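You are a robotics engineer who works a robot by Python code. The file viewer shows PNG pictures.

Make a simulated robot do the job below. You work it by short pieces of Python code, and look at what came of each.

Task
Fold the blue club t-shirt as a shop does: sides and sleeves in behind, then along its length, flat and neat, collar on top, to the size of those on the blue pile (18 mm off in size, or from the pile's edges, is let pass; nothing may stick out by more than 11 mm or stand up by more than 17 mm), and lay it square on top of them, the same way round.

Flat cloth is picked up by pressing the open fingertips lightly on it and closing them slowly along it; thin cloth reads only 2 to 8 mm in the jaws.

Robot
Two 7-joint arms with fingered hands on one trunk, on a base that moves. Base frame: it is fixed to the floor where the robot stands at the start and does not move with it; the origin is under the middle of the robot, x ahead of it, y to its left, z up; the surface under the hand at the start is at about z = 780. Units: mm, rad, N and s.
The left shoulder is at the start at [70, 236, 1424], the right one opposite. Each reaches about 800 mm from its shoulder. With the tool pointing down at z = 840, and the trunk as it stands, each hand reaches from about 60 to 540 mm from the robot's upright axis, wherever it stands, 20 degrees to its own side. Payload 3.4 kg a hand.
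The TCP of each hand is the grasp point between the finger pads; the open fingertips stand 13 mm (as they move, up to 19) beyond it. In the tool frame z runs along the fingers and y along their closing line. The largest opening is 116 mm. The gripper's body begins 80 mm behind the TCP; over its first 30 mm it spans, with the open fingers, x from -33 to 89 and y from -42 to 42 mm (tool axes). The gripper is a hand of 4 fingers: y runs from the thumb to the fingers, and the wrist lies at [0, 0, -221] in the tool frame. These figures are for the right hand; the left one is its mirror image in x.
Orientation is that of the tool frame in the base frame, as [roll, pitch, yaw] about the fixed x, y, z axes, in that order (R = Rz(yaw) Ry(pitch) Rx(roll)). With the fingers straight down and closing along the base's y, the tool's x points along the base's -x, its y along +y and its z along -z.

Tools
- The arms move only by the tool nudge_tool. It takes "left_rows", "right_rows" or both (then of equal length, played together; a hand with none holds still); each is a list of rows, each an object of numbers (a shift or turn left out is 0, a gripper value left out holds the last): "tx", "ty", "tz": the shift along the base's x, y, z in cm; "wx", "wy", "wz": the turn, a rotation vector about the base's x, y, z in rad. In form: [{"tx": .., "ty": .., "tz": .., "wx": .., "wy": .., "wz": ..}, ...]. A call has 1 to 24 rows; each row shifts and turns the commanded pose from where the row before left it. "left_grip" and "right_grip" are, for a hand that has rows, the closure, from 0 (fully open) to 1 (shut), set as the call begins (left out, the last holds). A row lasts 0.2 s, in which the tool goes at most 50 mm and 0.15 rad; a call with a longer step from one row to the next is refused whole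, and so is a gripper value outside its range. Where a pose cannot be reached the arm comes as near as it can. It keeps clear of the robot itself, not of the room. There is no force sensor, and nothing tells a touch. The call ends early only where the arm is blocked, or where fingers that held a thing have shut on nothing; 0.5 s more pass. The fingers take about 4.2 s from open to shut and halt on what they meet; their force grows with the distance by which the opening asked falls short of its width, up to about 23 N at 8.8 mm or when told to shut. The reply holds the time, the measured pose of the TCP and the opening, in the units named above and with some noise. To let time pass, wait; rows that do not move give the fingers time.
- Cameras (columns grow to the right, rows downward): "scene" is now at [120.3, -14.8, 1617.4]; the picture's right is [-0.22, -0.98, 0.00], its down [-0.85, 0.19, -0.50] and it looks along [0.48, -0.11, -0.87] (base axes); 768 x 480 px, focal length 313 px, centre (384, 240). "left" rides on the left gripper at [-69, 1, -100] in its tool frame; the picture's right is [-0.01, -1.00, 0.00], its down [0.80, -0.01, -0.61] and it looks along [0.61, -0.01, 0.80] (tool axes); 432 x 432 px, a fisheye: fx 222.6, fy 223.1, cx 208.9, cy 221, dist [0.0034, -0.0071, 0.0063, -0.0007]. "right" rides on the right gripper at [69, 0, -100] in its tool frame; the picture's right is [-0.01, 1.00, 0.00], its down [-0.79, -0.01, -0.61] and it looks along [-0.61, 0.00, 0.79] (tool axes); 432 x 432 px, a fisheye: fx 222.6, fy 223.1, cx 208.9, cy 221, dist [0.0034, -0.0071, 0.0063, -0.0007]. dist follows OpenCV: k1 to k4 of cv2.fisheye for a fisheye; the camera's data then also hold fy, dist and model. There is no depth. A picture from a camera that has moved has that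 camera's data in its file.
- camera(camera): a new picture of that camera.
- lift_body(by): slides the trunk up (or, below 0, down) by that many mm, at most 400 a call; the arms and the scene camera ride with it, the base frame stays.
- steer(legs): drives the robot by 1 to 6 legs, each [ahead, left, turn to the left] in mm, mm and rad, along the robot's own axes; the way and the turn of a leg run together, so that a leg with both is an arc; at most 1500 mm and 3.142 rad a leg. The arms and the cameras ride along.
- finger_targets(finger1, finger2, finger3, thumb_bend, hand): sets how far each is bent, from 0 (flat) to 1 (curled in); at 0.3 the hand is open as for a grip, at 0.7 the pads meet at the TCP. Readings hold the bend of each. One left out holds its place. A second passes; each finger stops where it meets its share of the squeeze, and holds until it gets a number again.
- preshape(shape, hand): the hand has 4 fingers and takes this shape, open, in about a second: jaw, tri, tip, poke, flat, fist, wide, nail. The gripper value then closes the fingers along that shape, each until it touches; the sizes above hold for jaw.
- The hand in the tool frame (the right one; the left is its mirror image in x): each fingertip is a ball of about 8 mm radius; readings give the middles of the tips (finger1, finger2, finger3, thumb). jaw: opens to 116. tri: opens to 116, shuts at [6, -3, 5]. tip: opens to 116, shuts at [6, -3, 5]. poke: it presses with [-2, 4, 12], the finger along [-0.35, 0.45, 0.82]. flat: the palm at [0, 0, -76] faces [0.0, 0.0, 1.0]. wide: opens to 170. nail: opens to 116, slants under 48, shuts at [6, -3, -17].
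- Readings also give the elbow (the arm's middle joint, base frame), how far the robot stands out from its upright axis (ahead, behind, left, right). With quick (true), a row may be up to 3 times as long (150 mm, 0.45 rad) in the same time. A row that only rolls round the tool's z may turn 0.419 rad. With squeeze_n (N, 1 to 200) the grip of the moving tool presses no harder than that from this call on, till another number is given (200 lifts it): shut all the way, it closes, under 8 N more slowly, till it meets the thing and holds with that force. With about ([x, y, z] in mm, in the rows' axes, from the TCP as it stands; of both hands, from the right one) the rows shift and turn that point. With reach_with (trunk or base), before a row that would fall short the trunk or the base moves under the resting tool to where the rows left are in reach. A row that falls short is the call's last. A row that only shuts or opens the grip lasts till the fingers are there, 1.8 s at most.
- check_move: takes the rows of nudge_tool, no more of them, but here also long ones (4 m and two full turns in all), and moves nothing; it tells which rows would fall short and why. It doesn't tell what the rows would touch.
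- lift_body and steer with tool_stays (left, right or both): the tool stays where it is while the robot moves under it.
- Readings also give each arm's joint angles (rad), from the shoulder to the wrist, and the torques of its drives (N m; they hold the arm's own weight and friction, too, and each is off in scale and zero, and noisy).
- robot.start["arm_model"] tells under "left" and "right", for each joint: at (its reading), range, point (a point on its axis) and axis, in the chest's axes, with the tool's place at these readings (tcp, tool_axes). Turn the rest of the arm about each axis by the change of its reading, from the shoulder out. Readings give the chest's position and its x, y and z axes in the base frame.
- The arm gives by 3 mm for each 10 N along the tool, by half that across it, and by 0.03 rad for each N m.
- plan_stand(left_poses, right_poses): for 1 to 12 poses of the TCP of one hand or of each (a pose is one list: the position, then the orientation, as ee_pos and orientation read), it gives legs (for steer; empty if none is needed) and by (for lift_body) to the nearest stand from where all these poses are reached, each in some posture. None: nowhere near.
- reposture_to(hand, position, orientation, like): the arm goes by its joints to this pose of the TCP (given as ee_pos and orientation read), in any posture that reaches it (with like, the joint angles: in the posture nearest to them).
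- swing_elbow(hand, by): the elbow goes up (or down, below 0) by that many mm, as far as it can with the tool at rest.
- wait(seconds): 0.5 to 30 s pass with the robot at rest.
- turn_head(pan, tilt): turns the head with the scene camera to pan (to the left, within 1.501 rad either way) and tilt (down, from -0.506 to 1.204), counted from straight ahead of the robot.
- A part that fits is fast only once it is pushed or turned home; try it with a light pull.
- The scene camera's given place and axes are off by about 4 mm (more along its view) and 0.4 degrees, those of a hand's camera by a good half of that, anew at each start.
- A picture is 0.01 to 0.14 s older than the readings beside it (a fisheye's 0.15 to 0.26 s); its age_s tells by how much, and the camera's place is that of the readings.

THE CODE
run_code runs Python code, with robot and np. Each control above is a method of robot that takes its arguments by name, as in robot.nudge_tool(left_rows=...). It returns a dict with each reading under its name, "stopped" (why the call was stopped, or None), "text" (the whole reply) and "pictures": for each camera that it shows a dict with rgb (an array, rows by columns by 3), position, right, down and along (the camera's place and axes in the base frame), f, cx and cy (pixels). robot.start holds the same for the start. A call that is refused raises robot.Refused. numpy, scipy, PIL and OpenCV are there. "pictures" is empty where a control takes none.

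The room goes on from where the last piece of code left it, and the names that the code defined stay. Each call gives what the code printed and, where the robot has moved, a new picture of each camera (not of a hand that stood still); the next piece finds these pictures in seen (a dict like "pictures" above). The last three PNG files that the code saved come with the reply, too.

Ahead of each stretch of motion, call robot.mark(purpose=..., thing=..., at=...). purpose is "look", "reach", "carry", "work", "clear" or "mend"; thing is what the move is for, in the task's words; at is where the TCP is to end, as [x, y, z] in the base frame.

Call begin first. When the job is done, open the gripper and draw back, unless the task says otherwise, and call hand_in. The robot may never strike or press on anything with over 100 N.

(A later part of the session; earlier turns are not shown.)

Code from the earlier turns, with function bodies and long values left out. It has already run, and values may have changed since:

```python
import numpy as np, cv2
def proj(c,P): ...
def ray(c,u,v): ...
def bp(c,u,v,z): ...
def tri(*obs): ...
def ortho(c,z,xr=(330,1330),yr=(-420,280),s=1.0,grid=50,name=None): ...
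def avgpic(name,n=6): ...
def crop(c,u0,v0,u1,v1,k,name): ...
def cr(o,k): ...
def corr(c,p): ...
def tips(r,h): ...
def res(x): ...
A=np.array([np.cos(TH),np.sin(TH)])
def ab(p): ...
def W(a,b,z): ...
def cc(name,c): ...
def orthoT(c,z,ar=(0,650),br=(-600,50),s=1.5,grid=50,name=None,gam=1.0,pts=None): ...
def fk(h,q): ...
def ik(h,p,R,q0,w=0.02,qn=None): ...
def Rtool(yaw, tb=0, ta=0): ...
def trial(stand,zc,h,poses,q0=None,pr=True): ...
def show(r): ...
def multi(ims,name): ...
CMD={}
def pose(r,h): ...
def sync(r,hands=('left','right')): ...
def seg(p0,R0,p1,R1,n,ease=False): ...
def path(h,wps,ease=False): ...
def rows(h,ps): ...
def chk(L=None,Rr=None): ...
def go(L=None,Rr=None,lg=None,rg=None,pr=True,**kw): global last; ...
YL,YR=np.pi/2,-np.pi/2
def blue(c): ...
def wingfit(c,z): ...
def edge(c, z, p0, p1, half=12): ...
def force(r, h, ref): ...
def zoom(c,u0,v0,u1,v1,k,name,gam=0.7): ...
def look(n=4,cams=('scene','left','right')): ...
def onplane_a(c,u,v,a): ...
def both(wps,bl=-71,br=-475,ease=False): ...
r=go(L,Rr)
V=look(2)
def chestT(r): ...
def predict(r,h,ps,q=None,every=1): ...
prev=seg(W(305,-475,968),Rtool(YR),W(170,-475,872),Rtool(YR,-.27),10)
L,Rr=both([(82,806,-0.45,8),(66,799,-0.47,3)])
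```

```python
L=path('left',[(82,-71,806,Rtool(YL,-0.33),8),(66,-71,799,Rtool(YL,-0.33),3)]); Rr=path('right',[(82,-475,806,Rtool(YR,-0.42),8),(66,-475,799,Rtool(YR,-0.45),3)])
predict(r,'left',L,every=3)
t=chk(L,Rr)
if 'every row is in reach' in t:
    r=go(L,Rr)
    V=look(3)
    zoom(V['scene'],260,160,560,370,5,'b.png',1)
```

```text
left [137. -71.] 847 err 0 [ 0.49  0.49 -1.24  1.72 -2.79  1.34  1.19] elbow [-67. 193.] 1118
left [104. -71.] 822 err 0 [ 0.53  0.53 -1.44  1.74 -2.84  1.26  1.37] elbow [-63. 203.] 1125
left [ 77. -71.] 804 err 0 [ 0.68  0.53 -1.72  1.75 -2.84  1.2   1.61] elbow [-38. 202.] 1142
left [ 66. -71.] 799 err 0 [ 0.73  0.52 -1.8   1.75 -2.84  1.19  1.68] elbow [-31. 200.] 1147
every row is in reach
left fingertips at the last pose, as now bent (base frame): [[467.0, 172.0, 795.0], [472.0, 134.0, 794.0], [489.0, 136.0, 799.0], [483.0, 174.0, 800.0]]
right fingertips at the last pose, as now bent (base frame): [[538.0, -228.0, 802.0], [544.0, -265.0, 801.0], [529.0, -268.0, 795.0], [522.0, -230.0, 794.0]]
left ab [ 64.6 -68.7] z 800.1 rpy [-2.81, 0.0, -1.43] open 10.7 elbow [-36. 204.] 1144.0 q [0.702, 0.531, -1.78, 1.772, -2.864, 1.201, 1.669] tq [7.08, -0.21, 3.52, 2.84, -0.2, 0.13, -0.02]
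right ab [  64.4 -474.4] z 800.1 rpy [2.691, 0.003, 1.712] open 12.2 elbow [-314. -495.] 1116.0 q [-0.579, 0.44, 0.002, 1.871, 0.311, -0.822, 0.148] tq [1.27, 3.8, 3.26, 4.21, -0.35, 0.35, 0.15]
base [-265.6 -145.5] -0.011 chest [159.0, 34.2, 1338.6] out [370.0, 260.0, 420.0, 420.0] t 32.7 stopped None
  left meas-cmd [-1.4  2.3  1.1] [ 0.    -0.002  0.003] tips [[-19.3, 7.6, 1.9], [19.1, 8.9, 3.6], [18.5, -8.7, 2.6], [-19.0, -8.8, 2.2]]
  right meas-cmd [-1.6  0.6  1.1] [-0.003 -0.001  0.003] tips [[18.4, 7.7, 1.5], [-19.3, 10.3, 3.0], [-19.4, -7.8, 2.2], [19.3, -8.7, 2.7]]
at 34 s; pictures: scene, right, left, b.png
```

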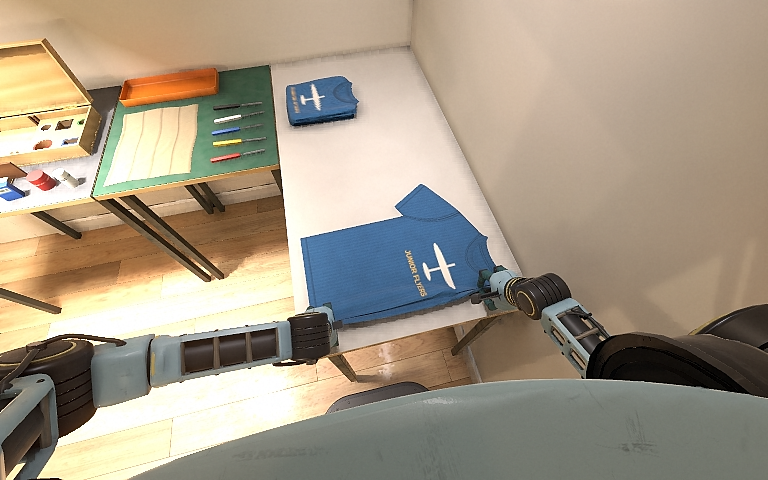

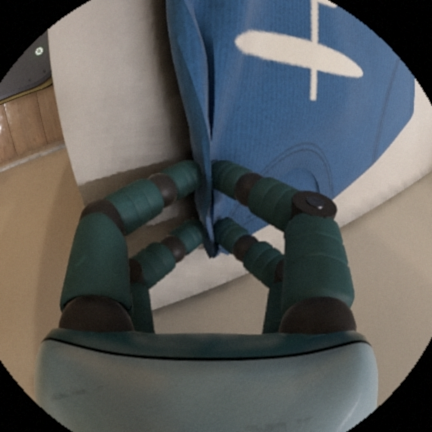

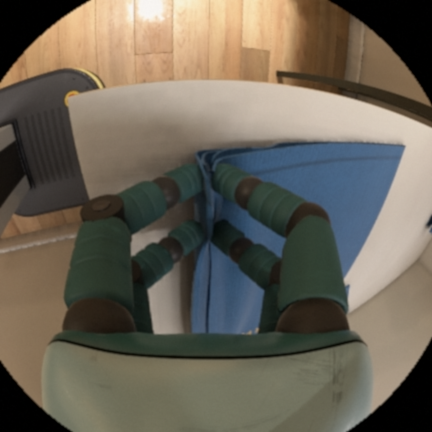

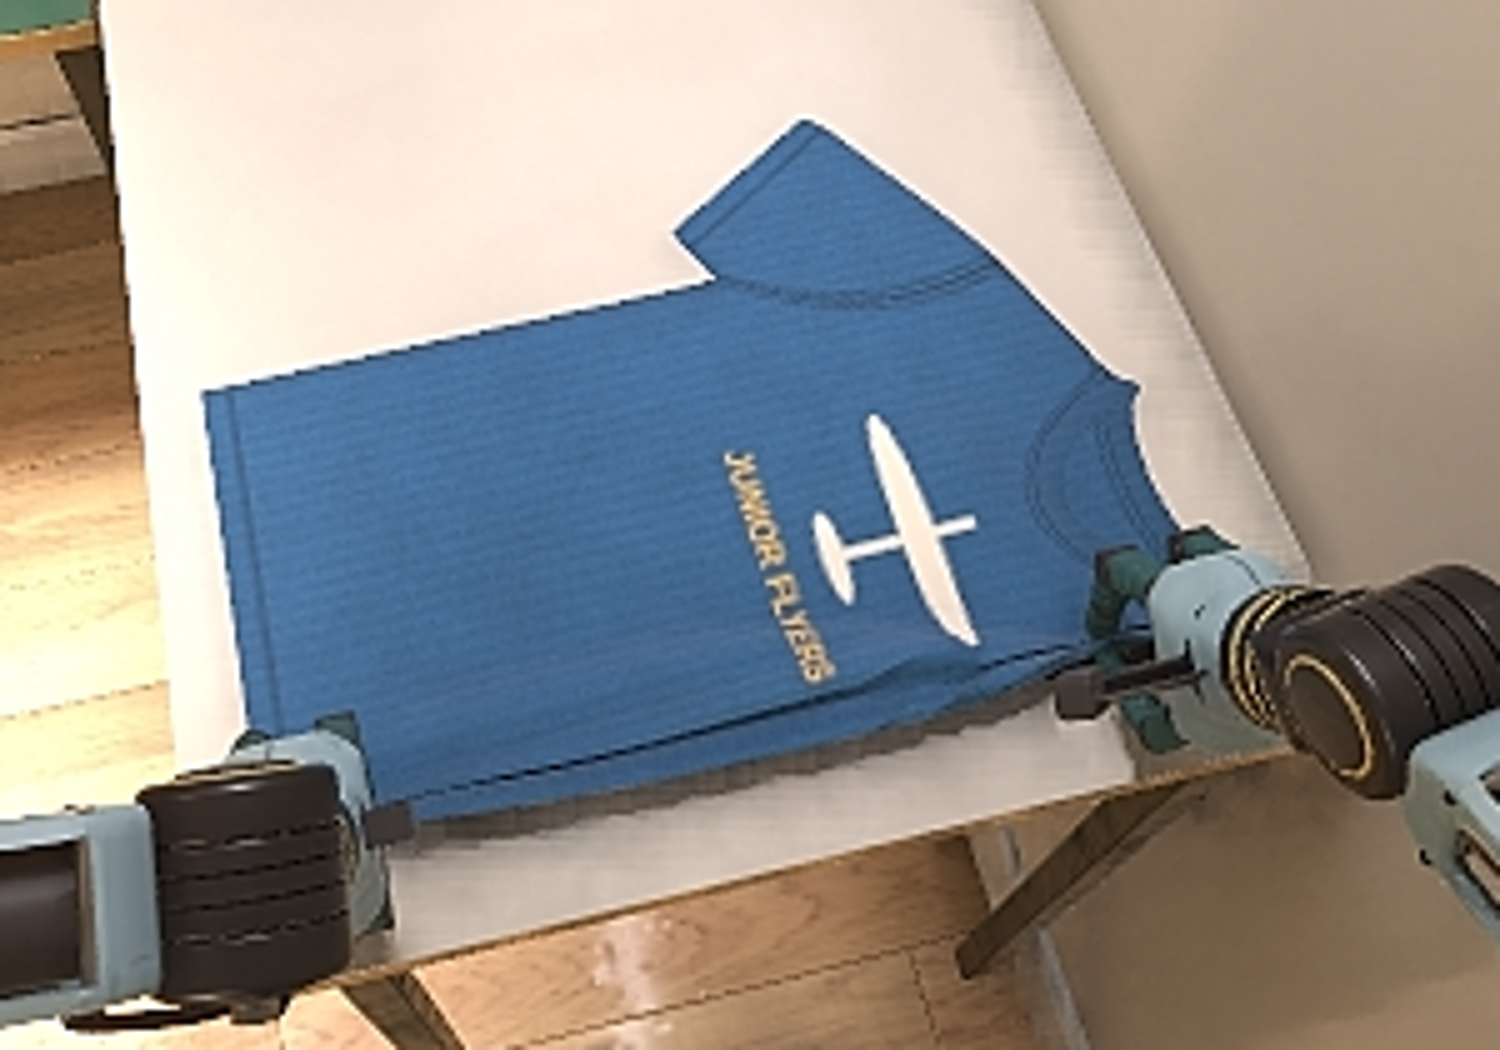

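```python
robot.mark(purpose='clear',thing='blue club t-shirt, near fold',at=W(52,-475,808).tolist())
L=path('left',[(52,-71,806,Rtool(YL,-0.33),5)]); Rr=path('right',[(52,-475,808,Rtool(YR,-0.45),5)])
r=go(L,Rr,lg=0.58,rg=0.58)
V=look(3)
zoom(V['scene'],260,160,560,370,5,'b.png',1)
zoom(V['left'],130,120,290,340,5,'/tmp/w/1.jpg',0.6); zoom(V['right'],130,70,290,290,5,'/tmp/w/2.jpg',0.6)
multi(['/tmp/w/1.jpg','/tmp/w/2.jpg'],'a.png')
```

```text
left ab [ 50.4 -68.9] z 806.7 rpy [-2.812, 0.002, -1.429] open 49.4 elbow [-30. 205.] 1150.0 q [0.742, 0.534, -1.847, 1.824, -2.864, 1.229, 1.735] tq [7.19, -0.25, 3.93, 3.68, -0.21, 0.12, 0.0]
right ab [  50.4 -474.6] z 808.8 rpy [2.691, 0.003, 1.71] open 40.5 elbow [-328. -497.] 1125.0 q [-0.644, 0.445, 0.028, 1.932, 0.311, -0.822, 0.157] tq [0.3, 3.41, 2.94, 4.71, -0.25, 0.44, 0.11]
base [-265.6 -145.5] -0.011 chest [159.1, 34.3, 1338.9] out [370.0, 260.0, 420.0, 420.0] t 35.2 stopped None
  left meas-cmd [-1.6  2.1  0.7] [0.002 0.    0.004] tips [[-18.7, 32.4, 5.2], [19.0, 31.9, 4.5], [19.5, -33.1, 4.3], [-18.7, -32.4, 5.6]]
  right meas-cmd [-1.6  0.4  0.8] [-0.003 -0.001  0.001] tips [[19.2, 24.9, 3.9], [-18.9, 26.1, 4.1], [-19.3, -25.1, 4.6], [19.0, -28.9, 4.1]]
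at 35 s; pictures: scene, right, left, b.png, a.png
```

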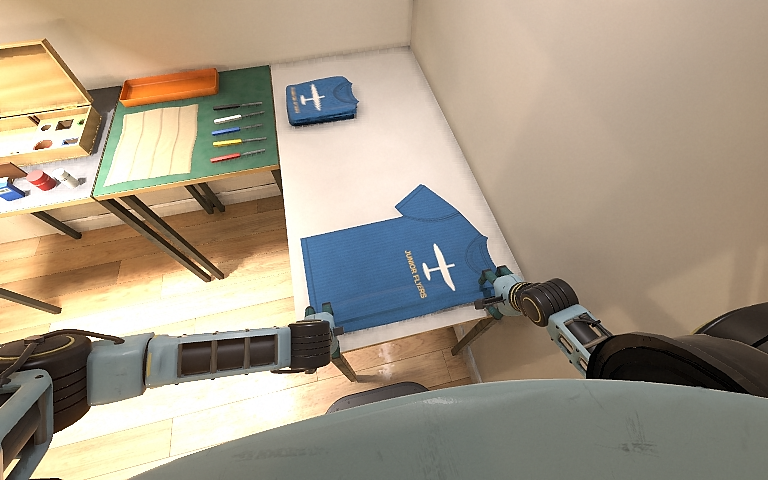

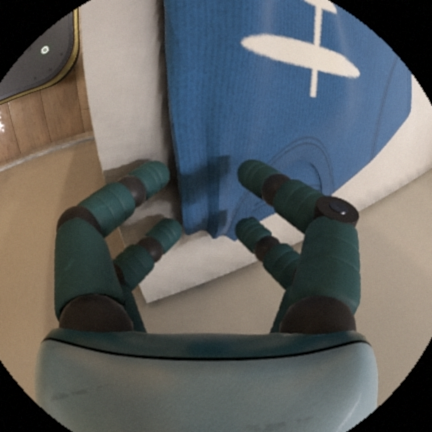

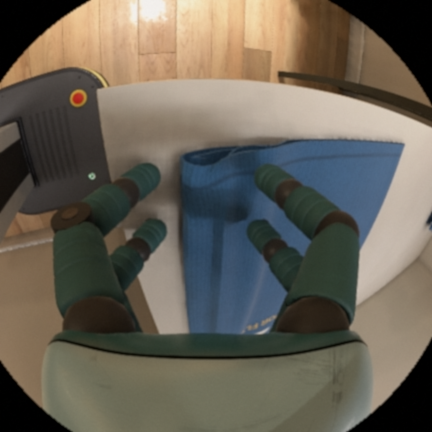

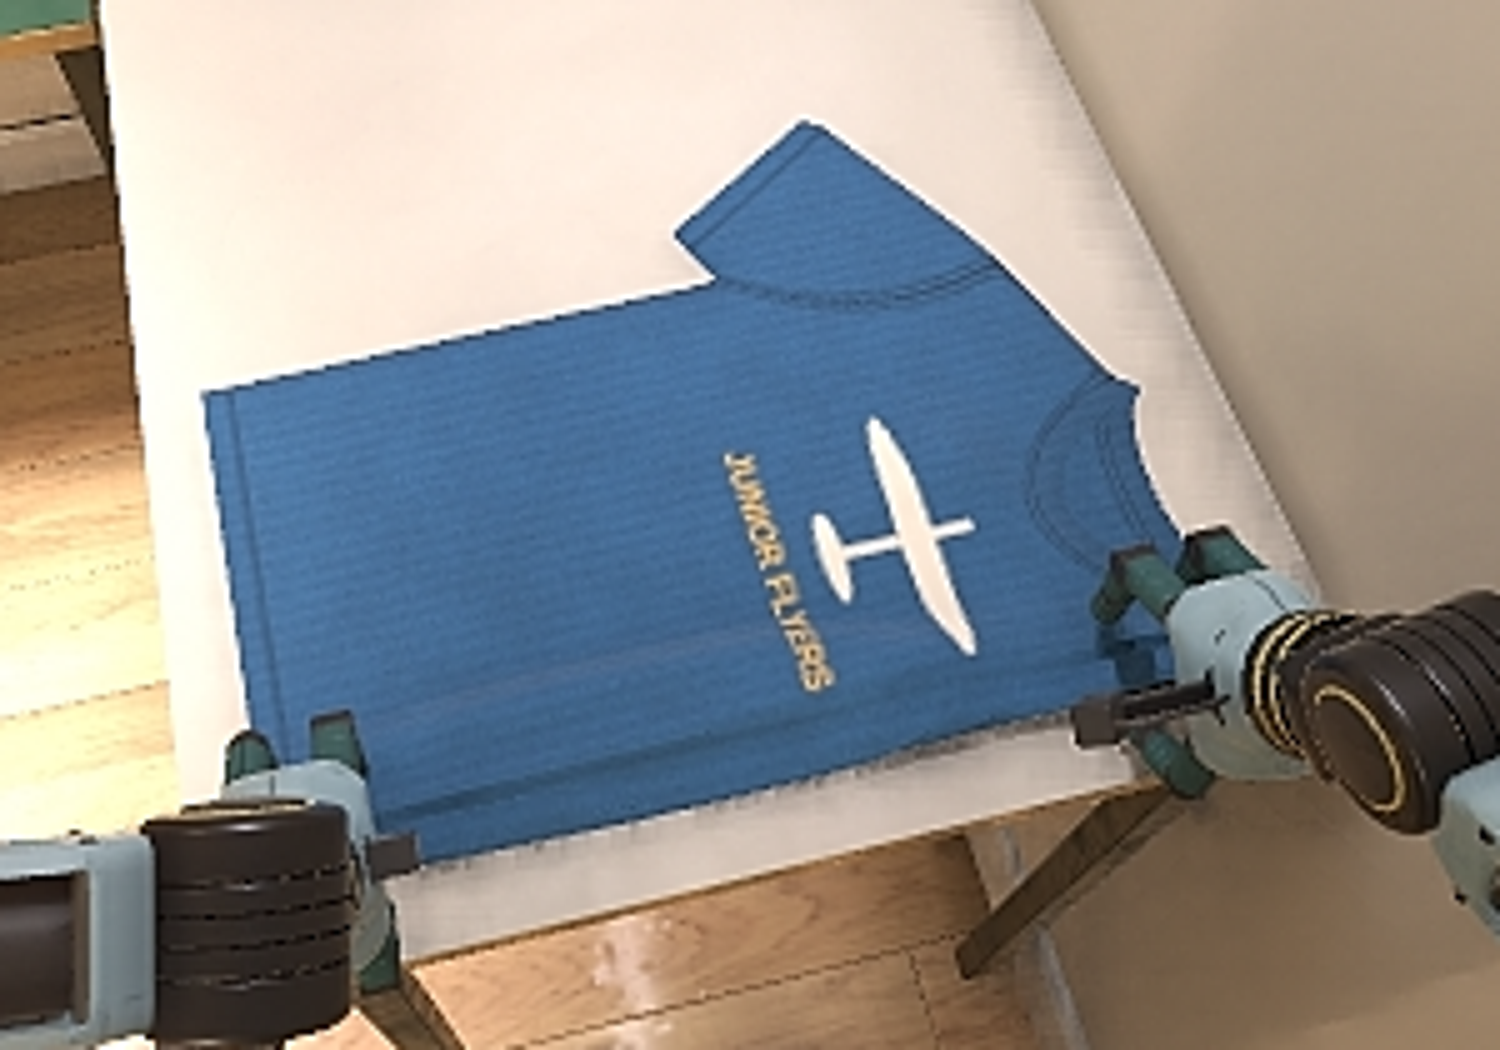

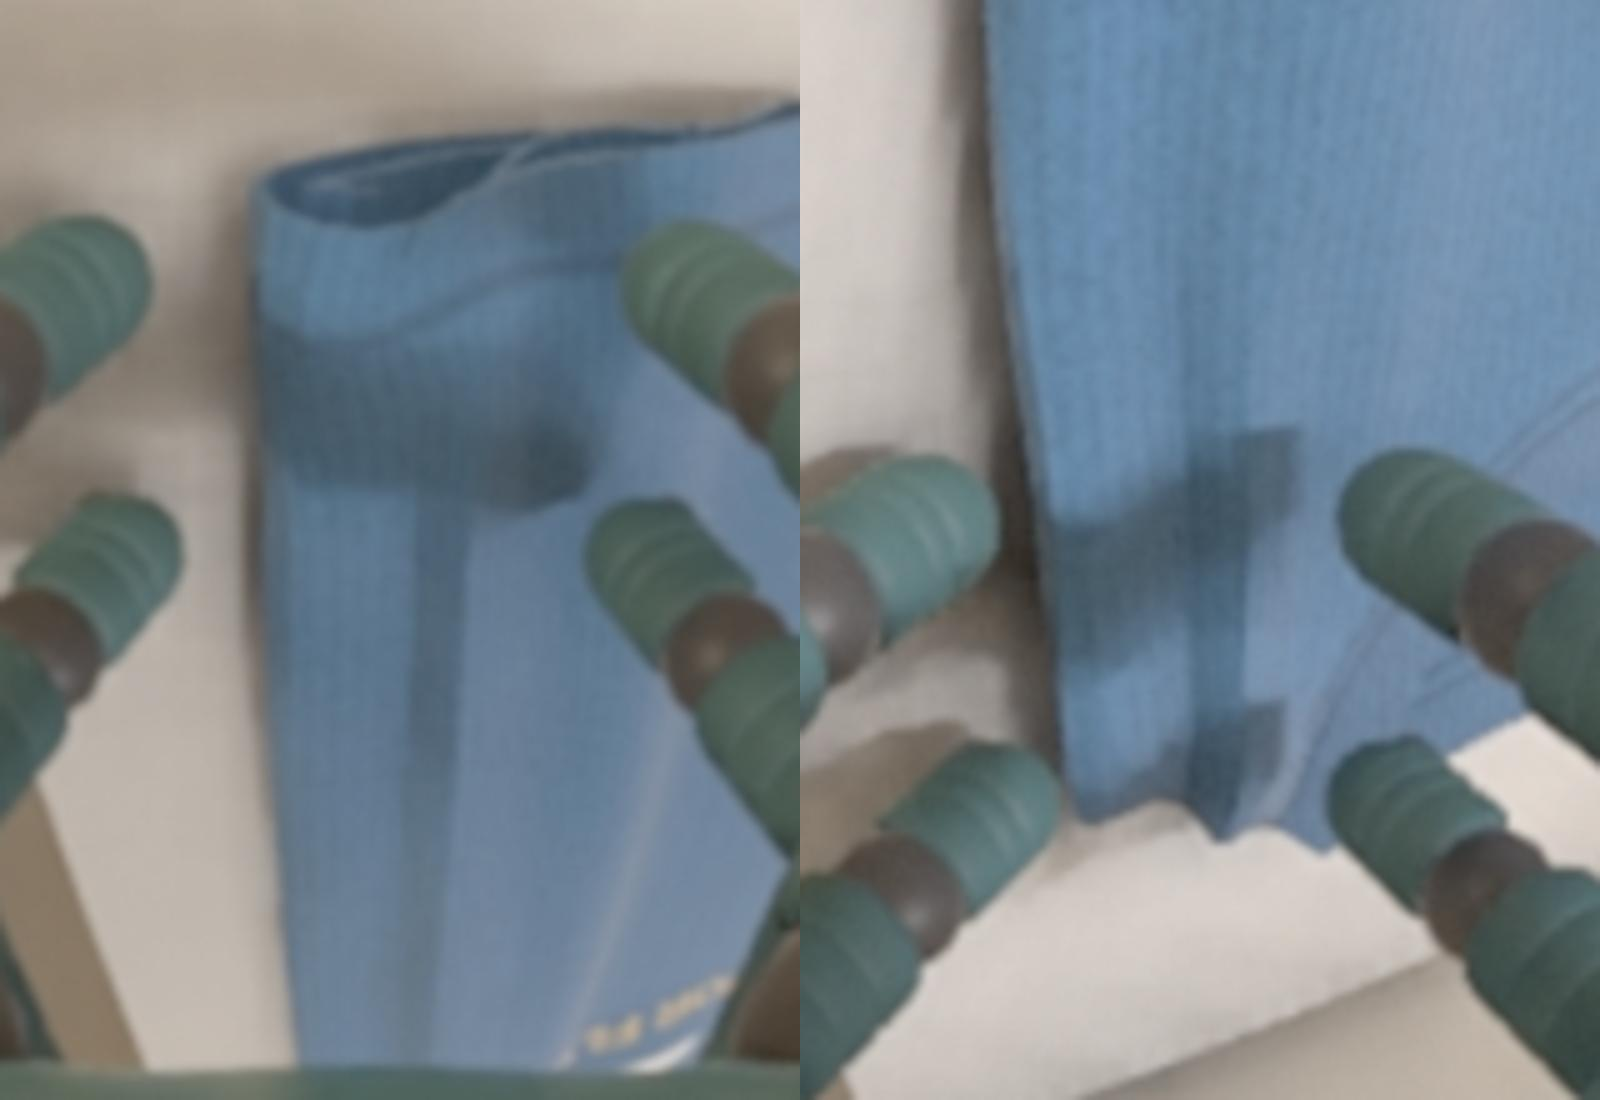

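```python
orthoT(V['scene'],785,ar=(-20,460),br=(-600,20),s=2.2,grid=20,name='a.png')
orthoT(V['right'],787,ar=(-20,300),br=(-600,-300),s=2.5,grid=20,name='/tmp/w/1.jpg',gam=.7)
orthoT(V['left'],787,ar=(-20,300),br=(-300,0),s=2.5,grid=20,name='/tmp/w/2.jpg',gam=.7)
multi(['/tmp/w/2.jpg','/tmp/w/1.jpg'],'b.png')
```

```text
at 35 s; pictures: a.png, b.png
```

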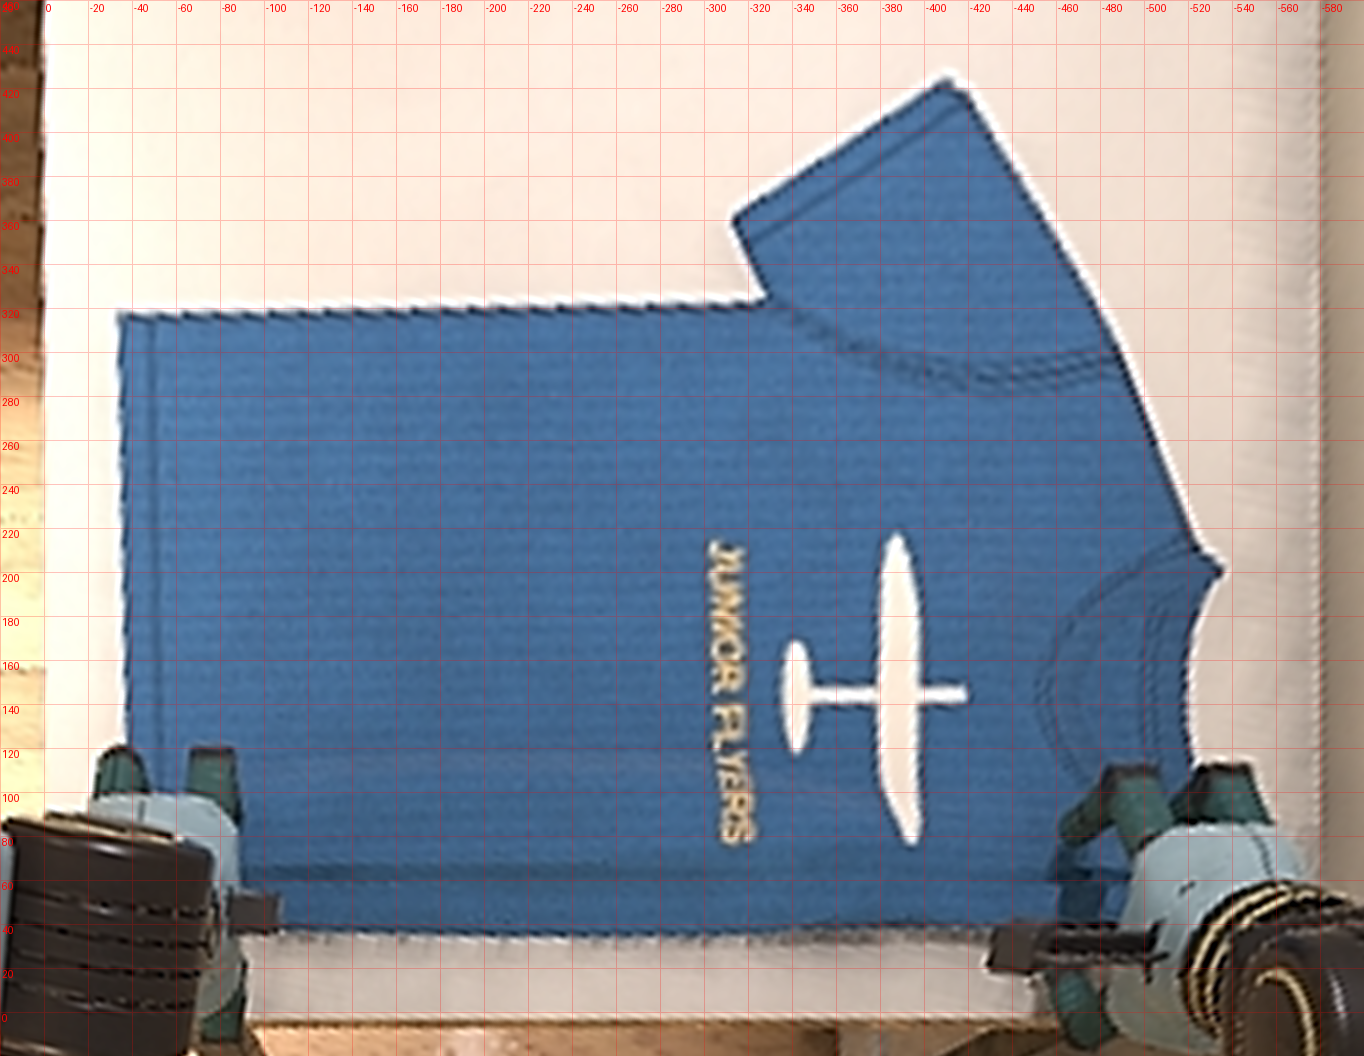

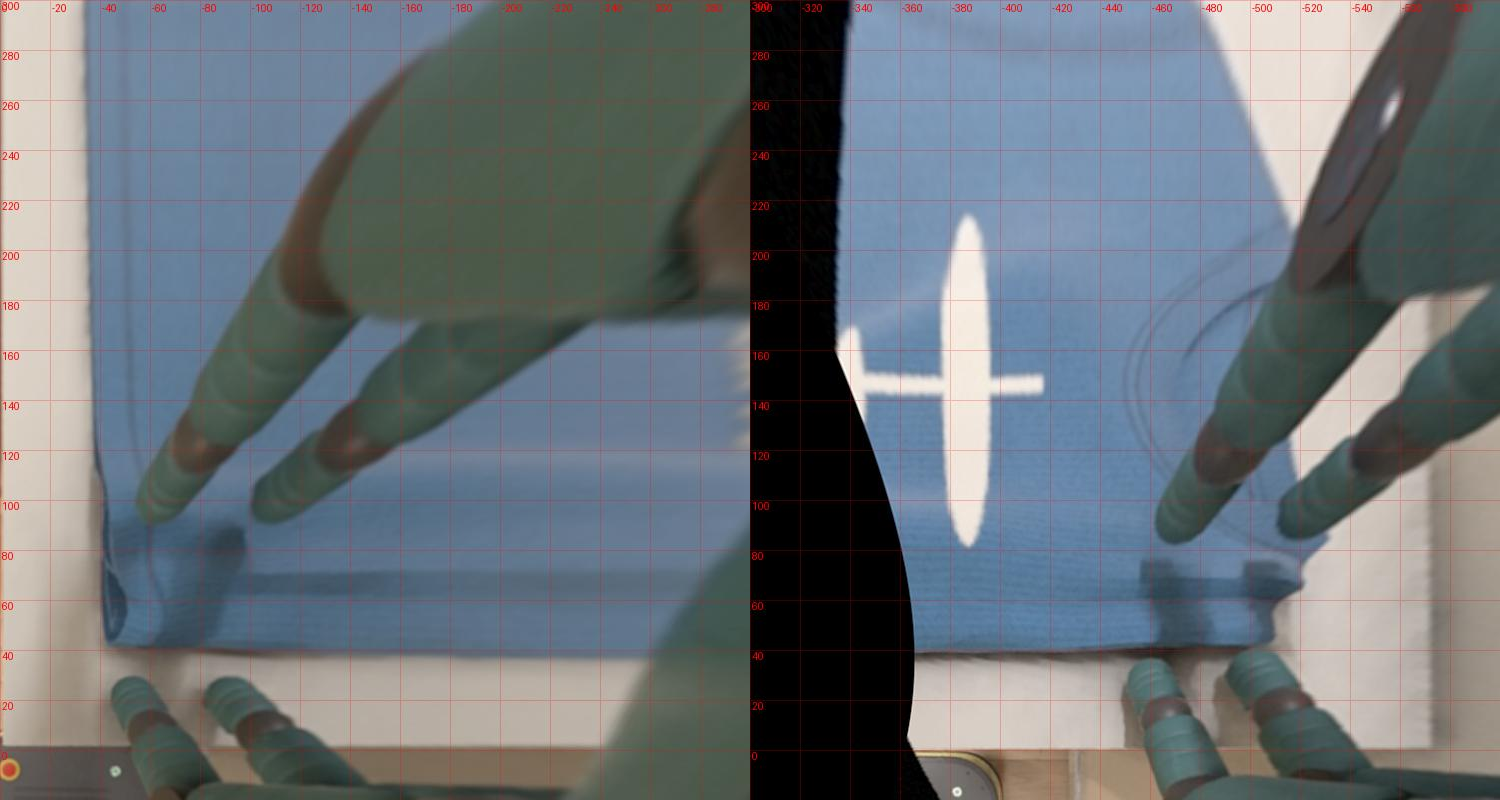

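```python
def sim(r,h,wps,dz=0,q=None,every=3):
    r2=dict(r); r2['chest position']=np.array(r['chest position'])+[0,0,dz]
    return predict(r2,h,path(h,wps),q,every)
for dz in [0,25]:
  print('dz',dz)
  for h,b,y in [('right',-466,YR),('left',-70,YL)]:
    sim(r,h,[(60,b,835,Rtool(y,-.3),3),(246,b,825,Rtool(y),6),(246,b,792,Rtool(y),3),(220,b,792,Rtool(y),3),(48,b,972,Rtool(y,-0.15),9),(220,b,799,Rtool(y,0.2),9)],dz)
```

```text
dz 0
right [  60. -466.] 835 err 0 [-0.52  0.48  0.    1.99  0.36 -1.14  0.19] elbow [-300. -507.] 1114
right [ 153. -466.] 830 err 0 [-0.02  0.43 -0.14  1.6   0.41 -1.38  0.13] elbow [-181. -492.] 1089
right [ 246. -466.] 825 err 0 [ 0.52  0.29 -0.25  0.92  0.38 -1.4  -0.  ] elbow [ -49. -455.] 1124
right [ 246. -466.] 792 err 0 [ 0.58  0.25 -0.27  0.7   0.37 -1.26 -0.04] elbow [ -34. -444.] 1132
right [ 220. -466.] 792 err 0 [ 0.43  0.3  -0.25  0.94  0.38 -1.33  0.  ] elbow [ -68. -456.] 1112
right [ 163. -466.] 852 err 0 [ 0.1   0.42 -0.15  1.56  0.43 -1.55  0.12] elbow [-152. -489.] 1092
right [ 105. -466.] 912 err 0 [-0.17  0.49 -0.01  1.99  0.47 -1.67  0.19] elbow [-216. -509.] 1096
right [  48. -466.] 972 err 0 [-0.41  0.5   0.19  2.35  0.53 -1.77  0.21] elbow [-275. -515.] 1110
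right [ 105. -466.] 914 err 0 [-0.1   0.48 -0.02  1.94  0.48 -1.76  0.18] elbow [-201. -507.] 1095
right [ 163. -466.] 857 err 0 [ 0.21  0.4  -0.18  1.43  0.43 -1.68  0.09] elbow [-123. -482.] 1097
right [ 220. -466.] 799 err 0 [ 0.73  0.21 -0.29  0.47  0.36 -1.38 -0.08] elbow [  -5. -433.] 1156
left [ 60. -70.] 835 err 0 [ 0.8   0.56 -1.81  1.89 -2.75  1.26  1.68] elbow [-22. 211.] 1164
left [153. -70.] 830 err 0 [ 0.91  0.45 -1.68  1.52 -2.34  1.14  1.3 ] elbow [  8. 182.] 1179
left [246. -70.] 825 err 0 [ 0.97  0.13 -1.53  0.79 -1.99  1.14  0.75] elbow [31. 96.] 1185
left [246. -70.] 792 err 0 [ 0.92 -0.01 -1.52  0.51 -1.97  1.04  0.62] elbow [22. 58.] 1176
left [220. -70.] 792 err 0 [ 0.9   0.14 -1.56  0.81 -2.03  1.07  0.8 ] elbow [20. 99.] 1170
left [163. -70.] 852 err 0 [ 0.94  0.44 -1.59  1.47 -2.18  1.22  1.17] elbow [ 14. 178.] 1185
left [105. -70.] 912 err 0 [ 0.96  0.59 -1.6   1.9  -2.27  1.38  1.4 ] elbow [  5. 217.] 1200
left [ 48. -70.] 972 err 0 [ 0.99  0.66 -1.6   2.24 -2.31  1.56  1.6 ] elbow [  1. 234.] 1211
left [105. -70.] 914 err 0 [ 0.97  0.58 -1.57  1.85 -2.18  1.4   1.35] elbow [  7. 214.] 1201
left [163. -70.] 857 err 0 [ 0.94  0.39 -1.54  1.35 -2.03  1.3   1.03] elbow [ 19. 165.] 1185
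left [220. -70.] 799 err 4 [ 0.93 -0.17 -1.35  0.2  -1.95  1.2   0.4 ] elbow [20. 16.] 1187
dz 25
right [  60. -466.] 835 err 0 [-0.49  0.46 -0.03  1.9   0.34 -1.07  0.17] elbow [-296. -500.] 1134
right [ 153. -466.] 830 err 0 [-0.01  0.41 -0.15  1.51  0.39 -1.3   0.1 ] elbow [-178. -485.] 1111
right [ 246. -466.] 825 err 0 [ 0.56  0.26 -0.25  0.76  0.36 -1.3  -0.03] elbow [ -39. -446.] 1154
right [ 246. -466.] 792 err 0 [ 0.69  0.2  -0.26  0.42  0.36 -1.1  -0.1 ] elbow [ -10. -430.] 1175
right [ 220. -466.] 792 err 0 [ 0.48  0.26 -0.25  0.77  0.36 -1.23 -0.03] elbow [ -56. -446.] 1141
right [ 163. -466.] 852 err 0 [ 0.1   0.39 -0.16  1.47  0.4  -1.47  0.09] elbow [-150. -482.] 1114
right [ 105. -466.] 912 err 0 [-0.17  0.47 -0.03  1.92  0.44 -1.6   0.16] elbow [-219. -503.] 1118
right [  48. -466.] 972 err 0 [-0.44  0.49  0.16  2.29  0.5  -1.69  0.19] elbow [-281. -511.] 1135
right [ 105. -466.] 914 err 0 [-0.11  0.46 -0.04  1.88  0.45 -1.68  0.16] elbow [-204. -501.] 1117
right [ 163. -466.] 857 err 0 [ 0.22  0.37 -0.18  1.35  0.4  -1.6   0.07] elbow [-121. -475.] 1119
right [ 220. -466.] 799 err 6 [ 0.83  0.18 -0.44  0.2   0.5  -1.2  -0.11] elbow [  14. -420.] 1201
left [ 60. -70.] 835 err 0 [ 0.78  0.53 -1.83  1.8  -2.78  1.2   1.69] elbow [-24. 203.] 1181
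left [153. -70.] 830 err 0 [ 0.89  0.41 -1.71  1.42 -2.35  1.07  1.29] elbow [  6. 171.] 1196
left [246. -70.] 825 err 0 [ 0.94  0.04 -1.53  0.6  -1.97  1.07  0.67] elbow [25. 70.] 1203
left [246. -70.] 792 err 6 [ 0.88 -0.16 -1.35  0.2  -2.06  0.96  0.45] elbow [10. 16.] 1199
left [220. -70.] 792 err 0 [ 0.81  0.03 -1.39  0.6  -2.15  1.04  0.67] elbow [ 6. 70.] 1180
left [163. -70.] 852 err 0 [ 0.78  0.39 -1.44  1.38 -2.31  1.25  1.07] elbow [ -7. 167.] 1180
left [105. -70.] 912 err 0 [ 0.77  0.56 -1.45  1.83 -2.4   1.42  1.3 ] elbow [-21. 211.] 1190
left [ 48. -70.] 972 err 0 [ 0.77  0.65 -1.46  2.19 -2.46  1.6   1.49] elbow [-29. 232.] 1197
left [105. -70.] 914 err 0 [ 0.78  0.55 -1.42  1.79 -2.32  1.44  1.25] elbow [-17. 207.] 1191
left [163. -70.] 857 err 0 [ 0.8   0.34 -1.38  1.25 -2.17  1.32  0.95] elbow [  1. 152.] 1183
left [220. -70.] 799 err 14 [ 0.88 -0.16 -1.23  0.2  -2.08  1.15  0.39] elbow [14. 18.] 1203
at 35 s; pictures: none, as the robot has not moved
```

```python
robot.mark(purpose='reach',thing='blue club t-shirt, far fold line',at=W(246,-466,794).tolist())
r=robot.swing_elbow(hand='right',by=-14); show(r)
L=path('left',[(58,-71,838,Rtool(YL,-0.28),2),(110,-70,856,Rtool(YL,-0.15),2),(246,-68,856,Rtool(YL),5)])
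Rr=path('right',[(58,-474,840,Rtool(YR,-0.38),2),(110,-470,856,Rtool(YR,-0.22),2),(246,-465,856,Rtool(YR),5)])
predict(r,'right',Rr,every=2)
t=chk(L,Rr)
if 'every row is in reach' in t:
    r=go(L,Rr,lg=0.55,rg=0.55)
    V4=look(3)
    r=robot.lift_body(by=-30); show(r)
    V=look(3)
    orthoT(V['scene'],785,ar=(-20,460),br=(-600,20),s=2.2,grid=20,name='a.png')
    orthoT(V['right'],785,ar=(0,400),br=(-600,-300),s=2.5,grid=20,name='/tmp/w/1.jpg',gam=.7,pts=[(246+i*34,-465+j*19) for i in(-1,1) for j in(-1,1)])
    orthoT(V['left'],785,ar=(0,400),br=(-300,0),s=2.5,grid=20,name='/tmp/w/2.jpg',gam=.7,pts=[(246+i*34,-68+j*19) for i in(-1,1) for j in(-1,1)])
    multi(['/tmp/w/2.jpg','/tmp/w/1.jpg'],'b.png')
```

```text
left ab [ 50.6 -68.9] z 806.9 rpy [-2.812, 0.0, -1.429] open 49.4 elbow [-30. 205.] 1150.0 q [0.742, 0.534, -1.845, 1.824, -2.864, 1.229, 1.733] tq [6.3, -0.33, 3.83, 3.46, -0.25, 0.0, 0.02]
right ab [  50.4 -474.4] z 808.9 rpy [2.693, 0.002, 1.712] open 48.3 elbow [-332. -473.] 1116.0 q [-0.639, 0.344, 0.087, 1.93, 0.323, -0.852, 0.033] tq [0.61, 3.62, 2.9, 4.58, -0.08, 0.45, 0.09]
base [-265.6 -145.5] -0.011 chest [159.0, 34.5, 1338.9] out [370.0, 260.0, 420.0, 390.0] t 36.3 stopped None
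right [  58. -474.] 840 err 0 [-0.59  0.38  0.1   2.02  0.35 -1.06  0.07] elbow [-321. -482.] 1112
right [ 110. -470.] 856 err 0 [-0.26  0.41  0.01  1.88  0.37 -1.38  0.1 ] elbow [-242. -488.] 1089
right [ 164. -468.] 856 err 0 [ 0.03  0.38 -0.07  1.63  0.37 -1.5   0.08] elbow [-169. -480.] 1085
right [ 219. -466.] 856 err 0 [ 0.32  0.32 -0.15  1.29  0.35 -1.54  0.03] elbow [ -95. -465.] 1101
right [ 246. -465.] 856 err 0 [ 0.49  0.29 -0.18  1.06  0.34 -1.52 -0.  ] elbow [ -56. -455.] 1119
every row is in reach
left fingertips at the last pose, as now bent (base frame): [[620.0, 196.0, 851.0], [626.0, 158.0, 852.0], [690.0, 167.0, 852.0], [685.0, 205.0, 851.0]]
right fingertips at the last pose, as now bent (base frame): [[738.0, -190.0, 852.0], [743.0, -228.0, 852.0], [680.0, -237.0, 853.0], [675.0, -199.0, 853.0]]
left ab [244.8 -66.1] z 856.5 rpy [3.14, 0.004, -1.433] open 52.0 elbow [ 39. 129.] 1198.0 q [1.025, 0.25, -1.55, 1.023, -1.984, 1.208, 0.86] tq [12.64, -0.43, 4.71, 1.73, -0.12, -0.07, 0.07]
right ab [ 244.5 -464.9] z 856.3 rpy [-3.14, -0.002, 1.71] open 51.9 elbow [ -61. -460.] 1116.0 q [0.457, 0.311, -0.197, 1.119, 0.365, -1.538, 0.019] tq [11.54, 2.88, 3.07, 4.67, -0.05, 0.1, 0.08]
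base [-265.6 -145.5] -0.011 chest [161.7, 34.5, 1338.8] out [580.0, 260.0, 340.0, 380.0] t 38.7 stopped None
  left meas-cmd [-1.2  1.9  0.5] [ 0.004  0.002 -0.   ] tips [[-18.7, 34.2, 4.7], [18.3, 33.8, 3.6], [18.9, -33.9, 4.4], [-19.7, -33.8, 5.5]]
  right meas-cmd [-1.5  0.1  0.3] [0.002 0.002 0.001] tips [[18.5, 34.9, 5.6], [-19.2, 33.6, 4.6], [-19.5, -33.9, 3.6], [18.8, -33.7, 4.3]]
left ab [245.3 -65.8] z 827.1 rpy [-3.14, 0.005, -1.433] open 52.0 elbow [ 40. 128.] 1169.0 q [1.031, 0.251, -1.56, 1.025, -1.977, 1.204, 0.864] tq [11.97, -1.25, 5.07, 1.11, -0.01, -0.08, 0.03]
right ab [ 244.4 -465.3] z 826.8 rpy [-3.14, -0.002, 1.709] open 51.9 elbow [ -61. -459.] 1086.0 q [0.457, 0.305, -0.187, 1.119, 0.354, -1.541, 0.012] tq [11.53, 2.9, 2.58, 4.62, -0.16, 0.14, 0.09]
base [-265.6 -145.5] -0.011 chest [161.3, 34.5, 1308.7] out [580.0, 260.0, 340.0, 380.0] t 39.9 stopped None
at 40 s; pictures: scene, right, left, a.png, b.png
```

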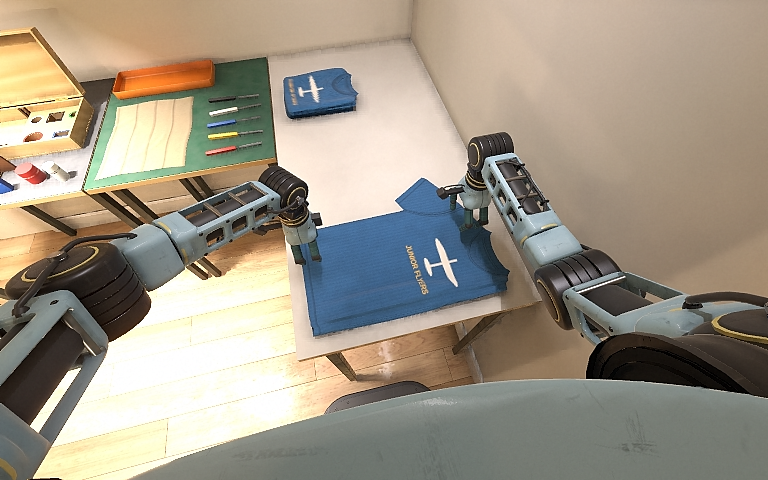

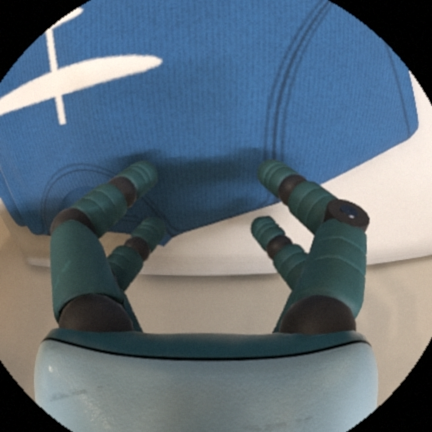

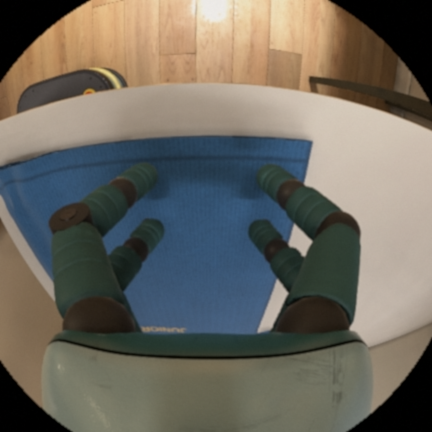

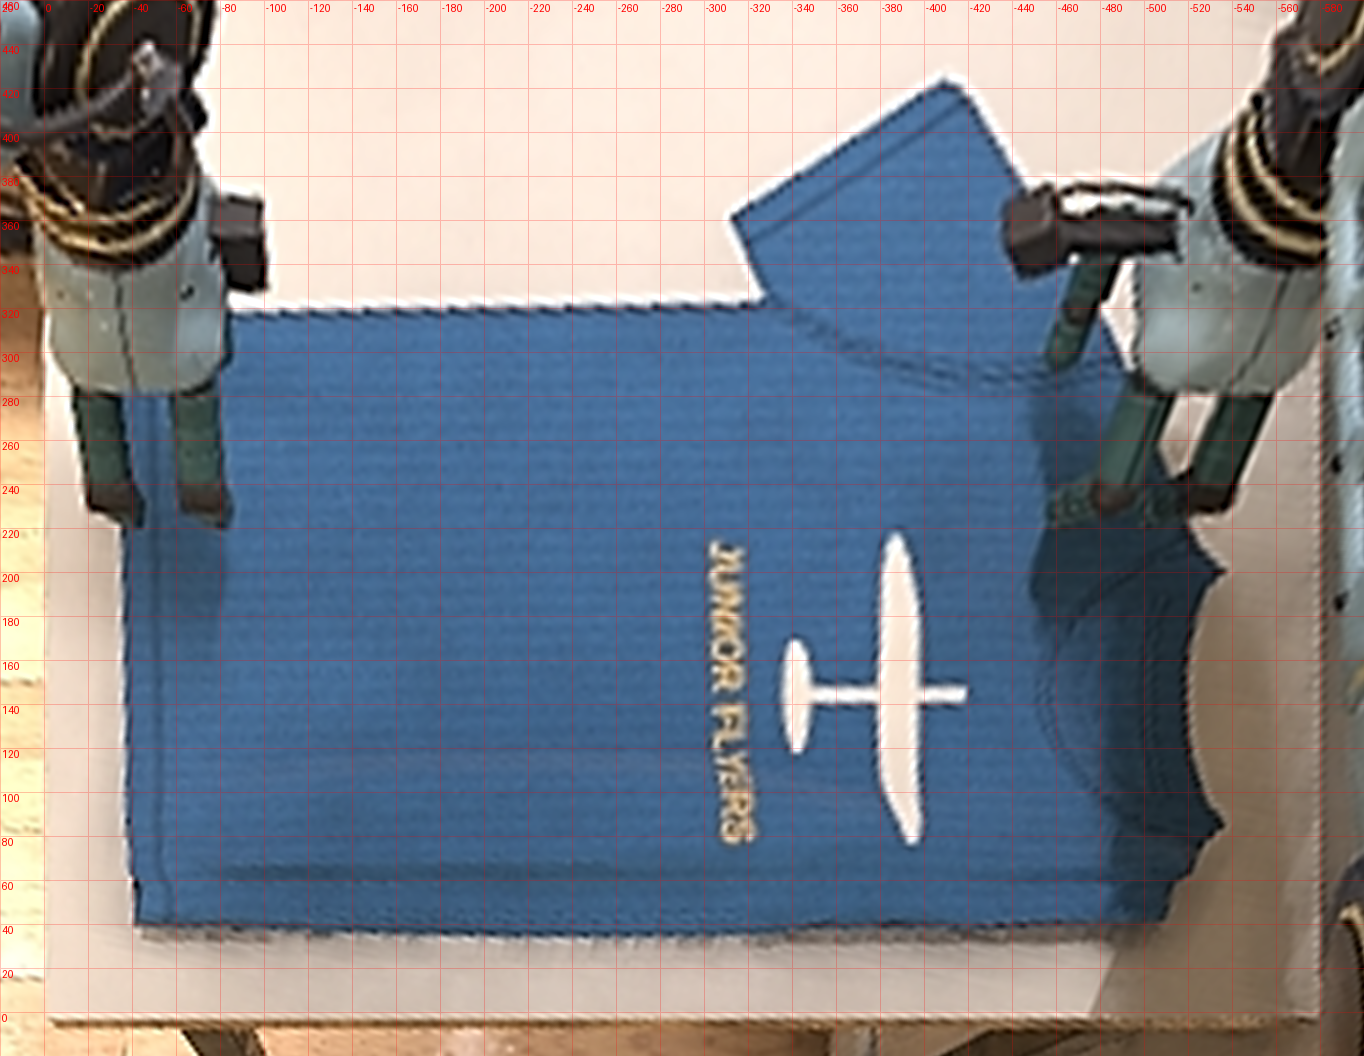

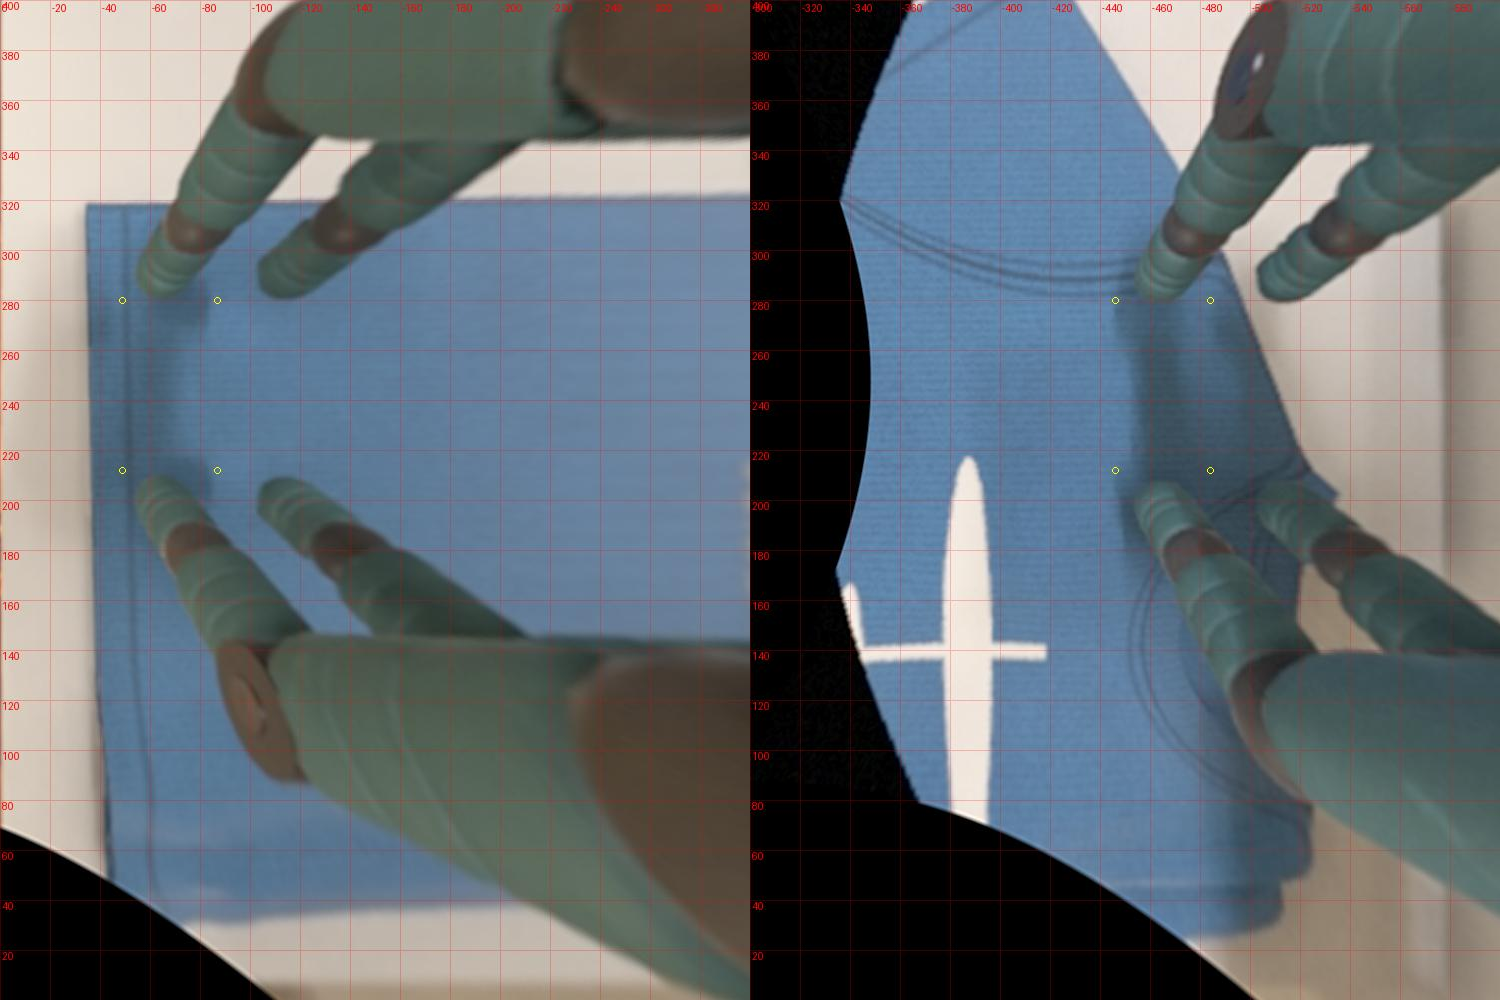

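```python
for h in CMD: CMD[h]=(CMD[h][0]-[0,0,30],CMD[h][1])
L,Rr=both([(247,800,0,3),(247,792.5,0,3)],bl=-68,br=-465)
ref=r
r=go(L,Rr,lg=0.61,rg=0.61)
print([force(r,h,ref) for h in ['left','right']])
robot.mark(purpose='work',thing='blue club t-shirt: fold far side and sleeve in behind',at=W(220,-466,800).tolist())
L,Rr=both([(226,792,0,7),(226,792,0,2)],bl=-68,br=-465)
r=go(L,Rr,lg=1,rg=1)
V=look(3)
zoom(V['scene'],260,150,560,360,5,'b.png',1)
zoom(V['left'],130,120,290,340,5,'/tmp/w/1.jpg',0.6); zoom(V['right'],130,70,290,290,5,'/tmp/w/2.jpg',0.6)
multi(['/tmp/w/1.jpg','/tmp/w/2.jpg'],'a.png')
```

```text
left ab [246.4 -66.6] z 795.2 rpy [-3.14, 0.003, -1.433] open 44.5 elbow [ 35. 105.] 1157.0 q [0.984, 0.164, -1.567, 0.846, -1.974, 1.129, 0.787] tq [10.81, -0.87, 3.21, 0.52, -0.23, -0.06, 0.02]
right ab [ 245.8 -465.1] z 794.5 rpy [3.142, -0.002, 1.71] open 46.0 elbow [ -52. -451.] 1089.0 q [0.492, 0.278, -0.202, 0.958, 0.342, -1.421, -0.014] tq [9.6, 2.81, 2.09, 3.41, -0.29, 0.05, 0.11]
base [-265.6 -145.5] -0.011 chest [160.1, 34.5, 1308.8] out [580.0, 260.0, 320.0, 370.0] t 41.6 stopped None
  left meas-cmd [-0.6  1.4  2.7] [ 0.003 -0.002 -0.   ] tips [[-18.2, 31.6, 5.5], [18.9, 30.9, 5.8], [18.0, -29.1, 4.7], [-18.9, -30.1, 5.2]]
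  right meas-cmd [-1.2 -0.1  2. ] [0.002 0.    0.001] tips [[19.1, 31.3, 5.0], [-18.5, 29.9, 4.2], [-19.1, -30.0, 3.4], [18.8, -30.7, 4.4]]
[np.float64(3.8613185999342763), np.float64(4.301836896445736)]
left ab [224.5 -66.9] z 796.7 rpy [-3.138, 0.002, -1.433] open 0.0 elbow [ 32. 127.] 1155.0 q [0.974, 0.243, -1.588, 1.012, -2.011, 1.14, 0.887] tq [7.27, 1.03, 2.15, 0.08, -0.28, 0.01, 0.02]
right ab [ 224.3 -464.1] z 795.3 rpy [3.14, -0.005, 1.709] open 1.5 elbow [ -76. -458.] 1077.0 q [0.393, 0.3, -0.185, 1.103, 0.353, -1.459, 0.009] tq [7.54, 2.54, 1.66, 2.35, -0.29, 0.12, 0.14]
base [-265.7 -145.5] -0.011 chest [158.1, 34.5, 1308.8] out [550.0, 260.0, 340.0, 370.0] t 44.2 stopped None
  left meas-cmd [-1.5  1.1  4.7] [ 0.002 -0.004 -0.   ] tips [[-19.1, 10.0, 4.7], [19.9, 9.4, 6.0], [19.9, -10.3, 5.6], [-18.0, -8.3, 4.8]]
  right meas-cmd [-1.7  0.9  3.3] [ 0.005 -0.002  0.   ] tips [[18.7, 12.8, 4.6], [-19.1, 15.6, 3.7], [-19.8, -5.4, 4.9], [19.4, -7.6, 5.4]]
at 45 s; pictures: scene, right, left, b.png, a.png
```

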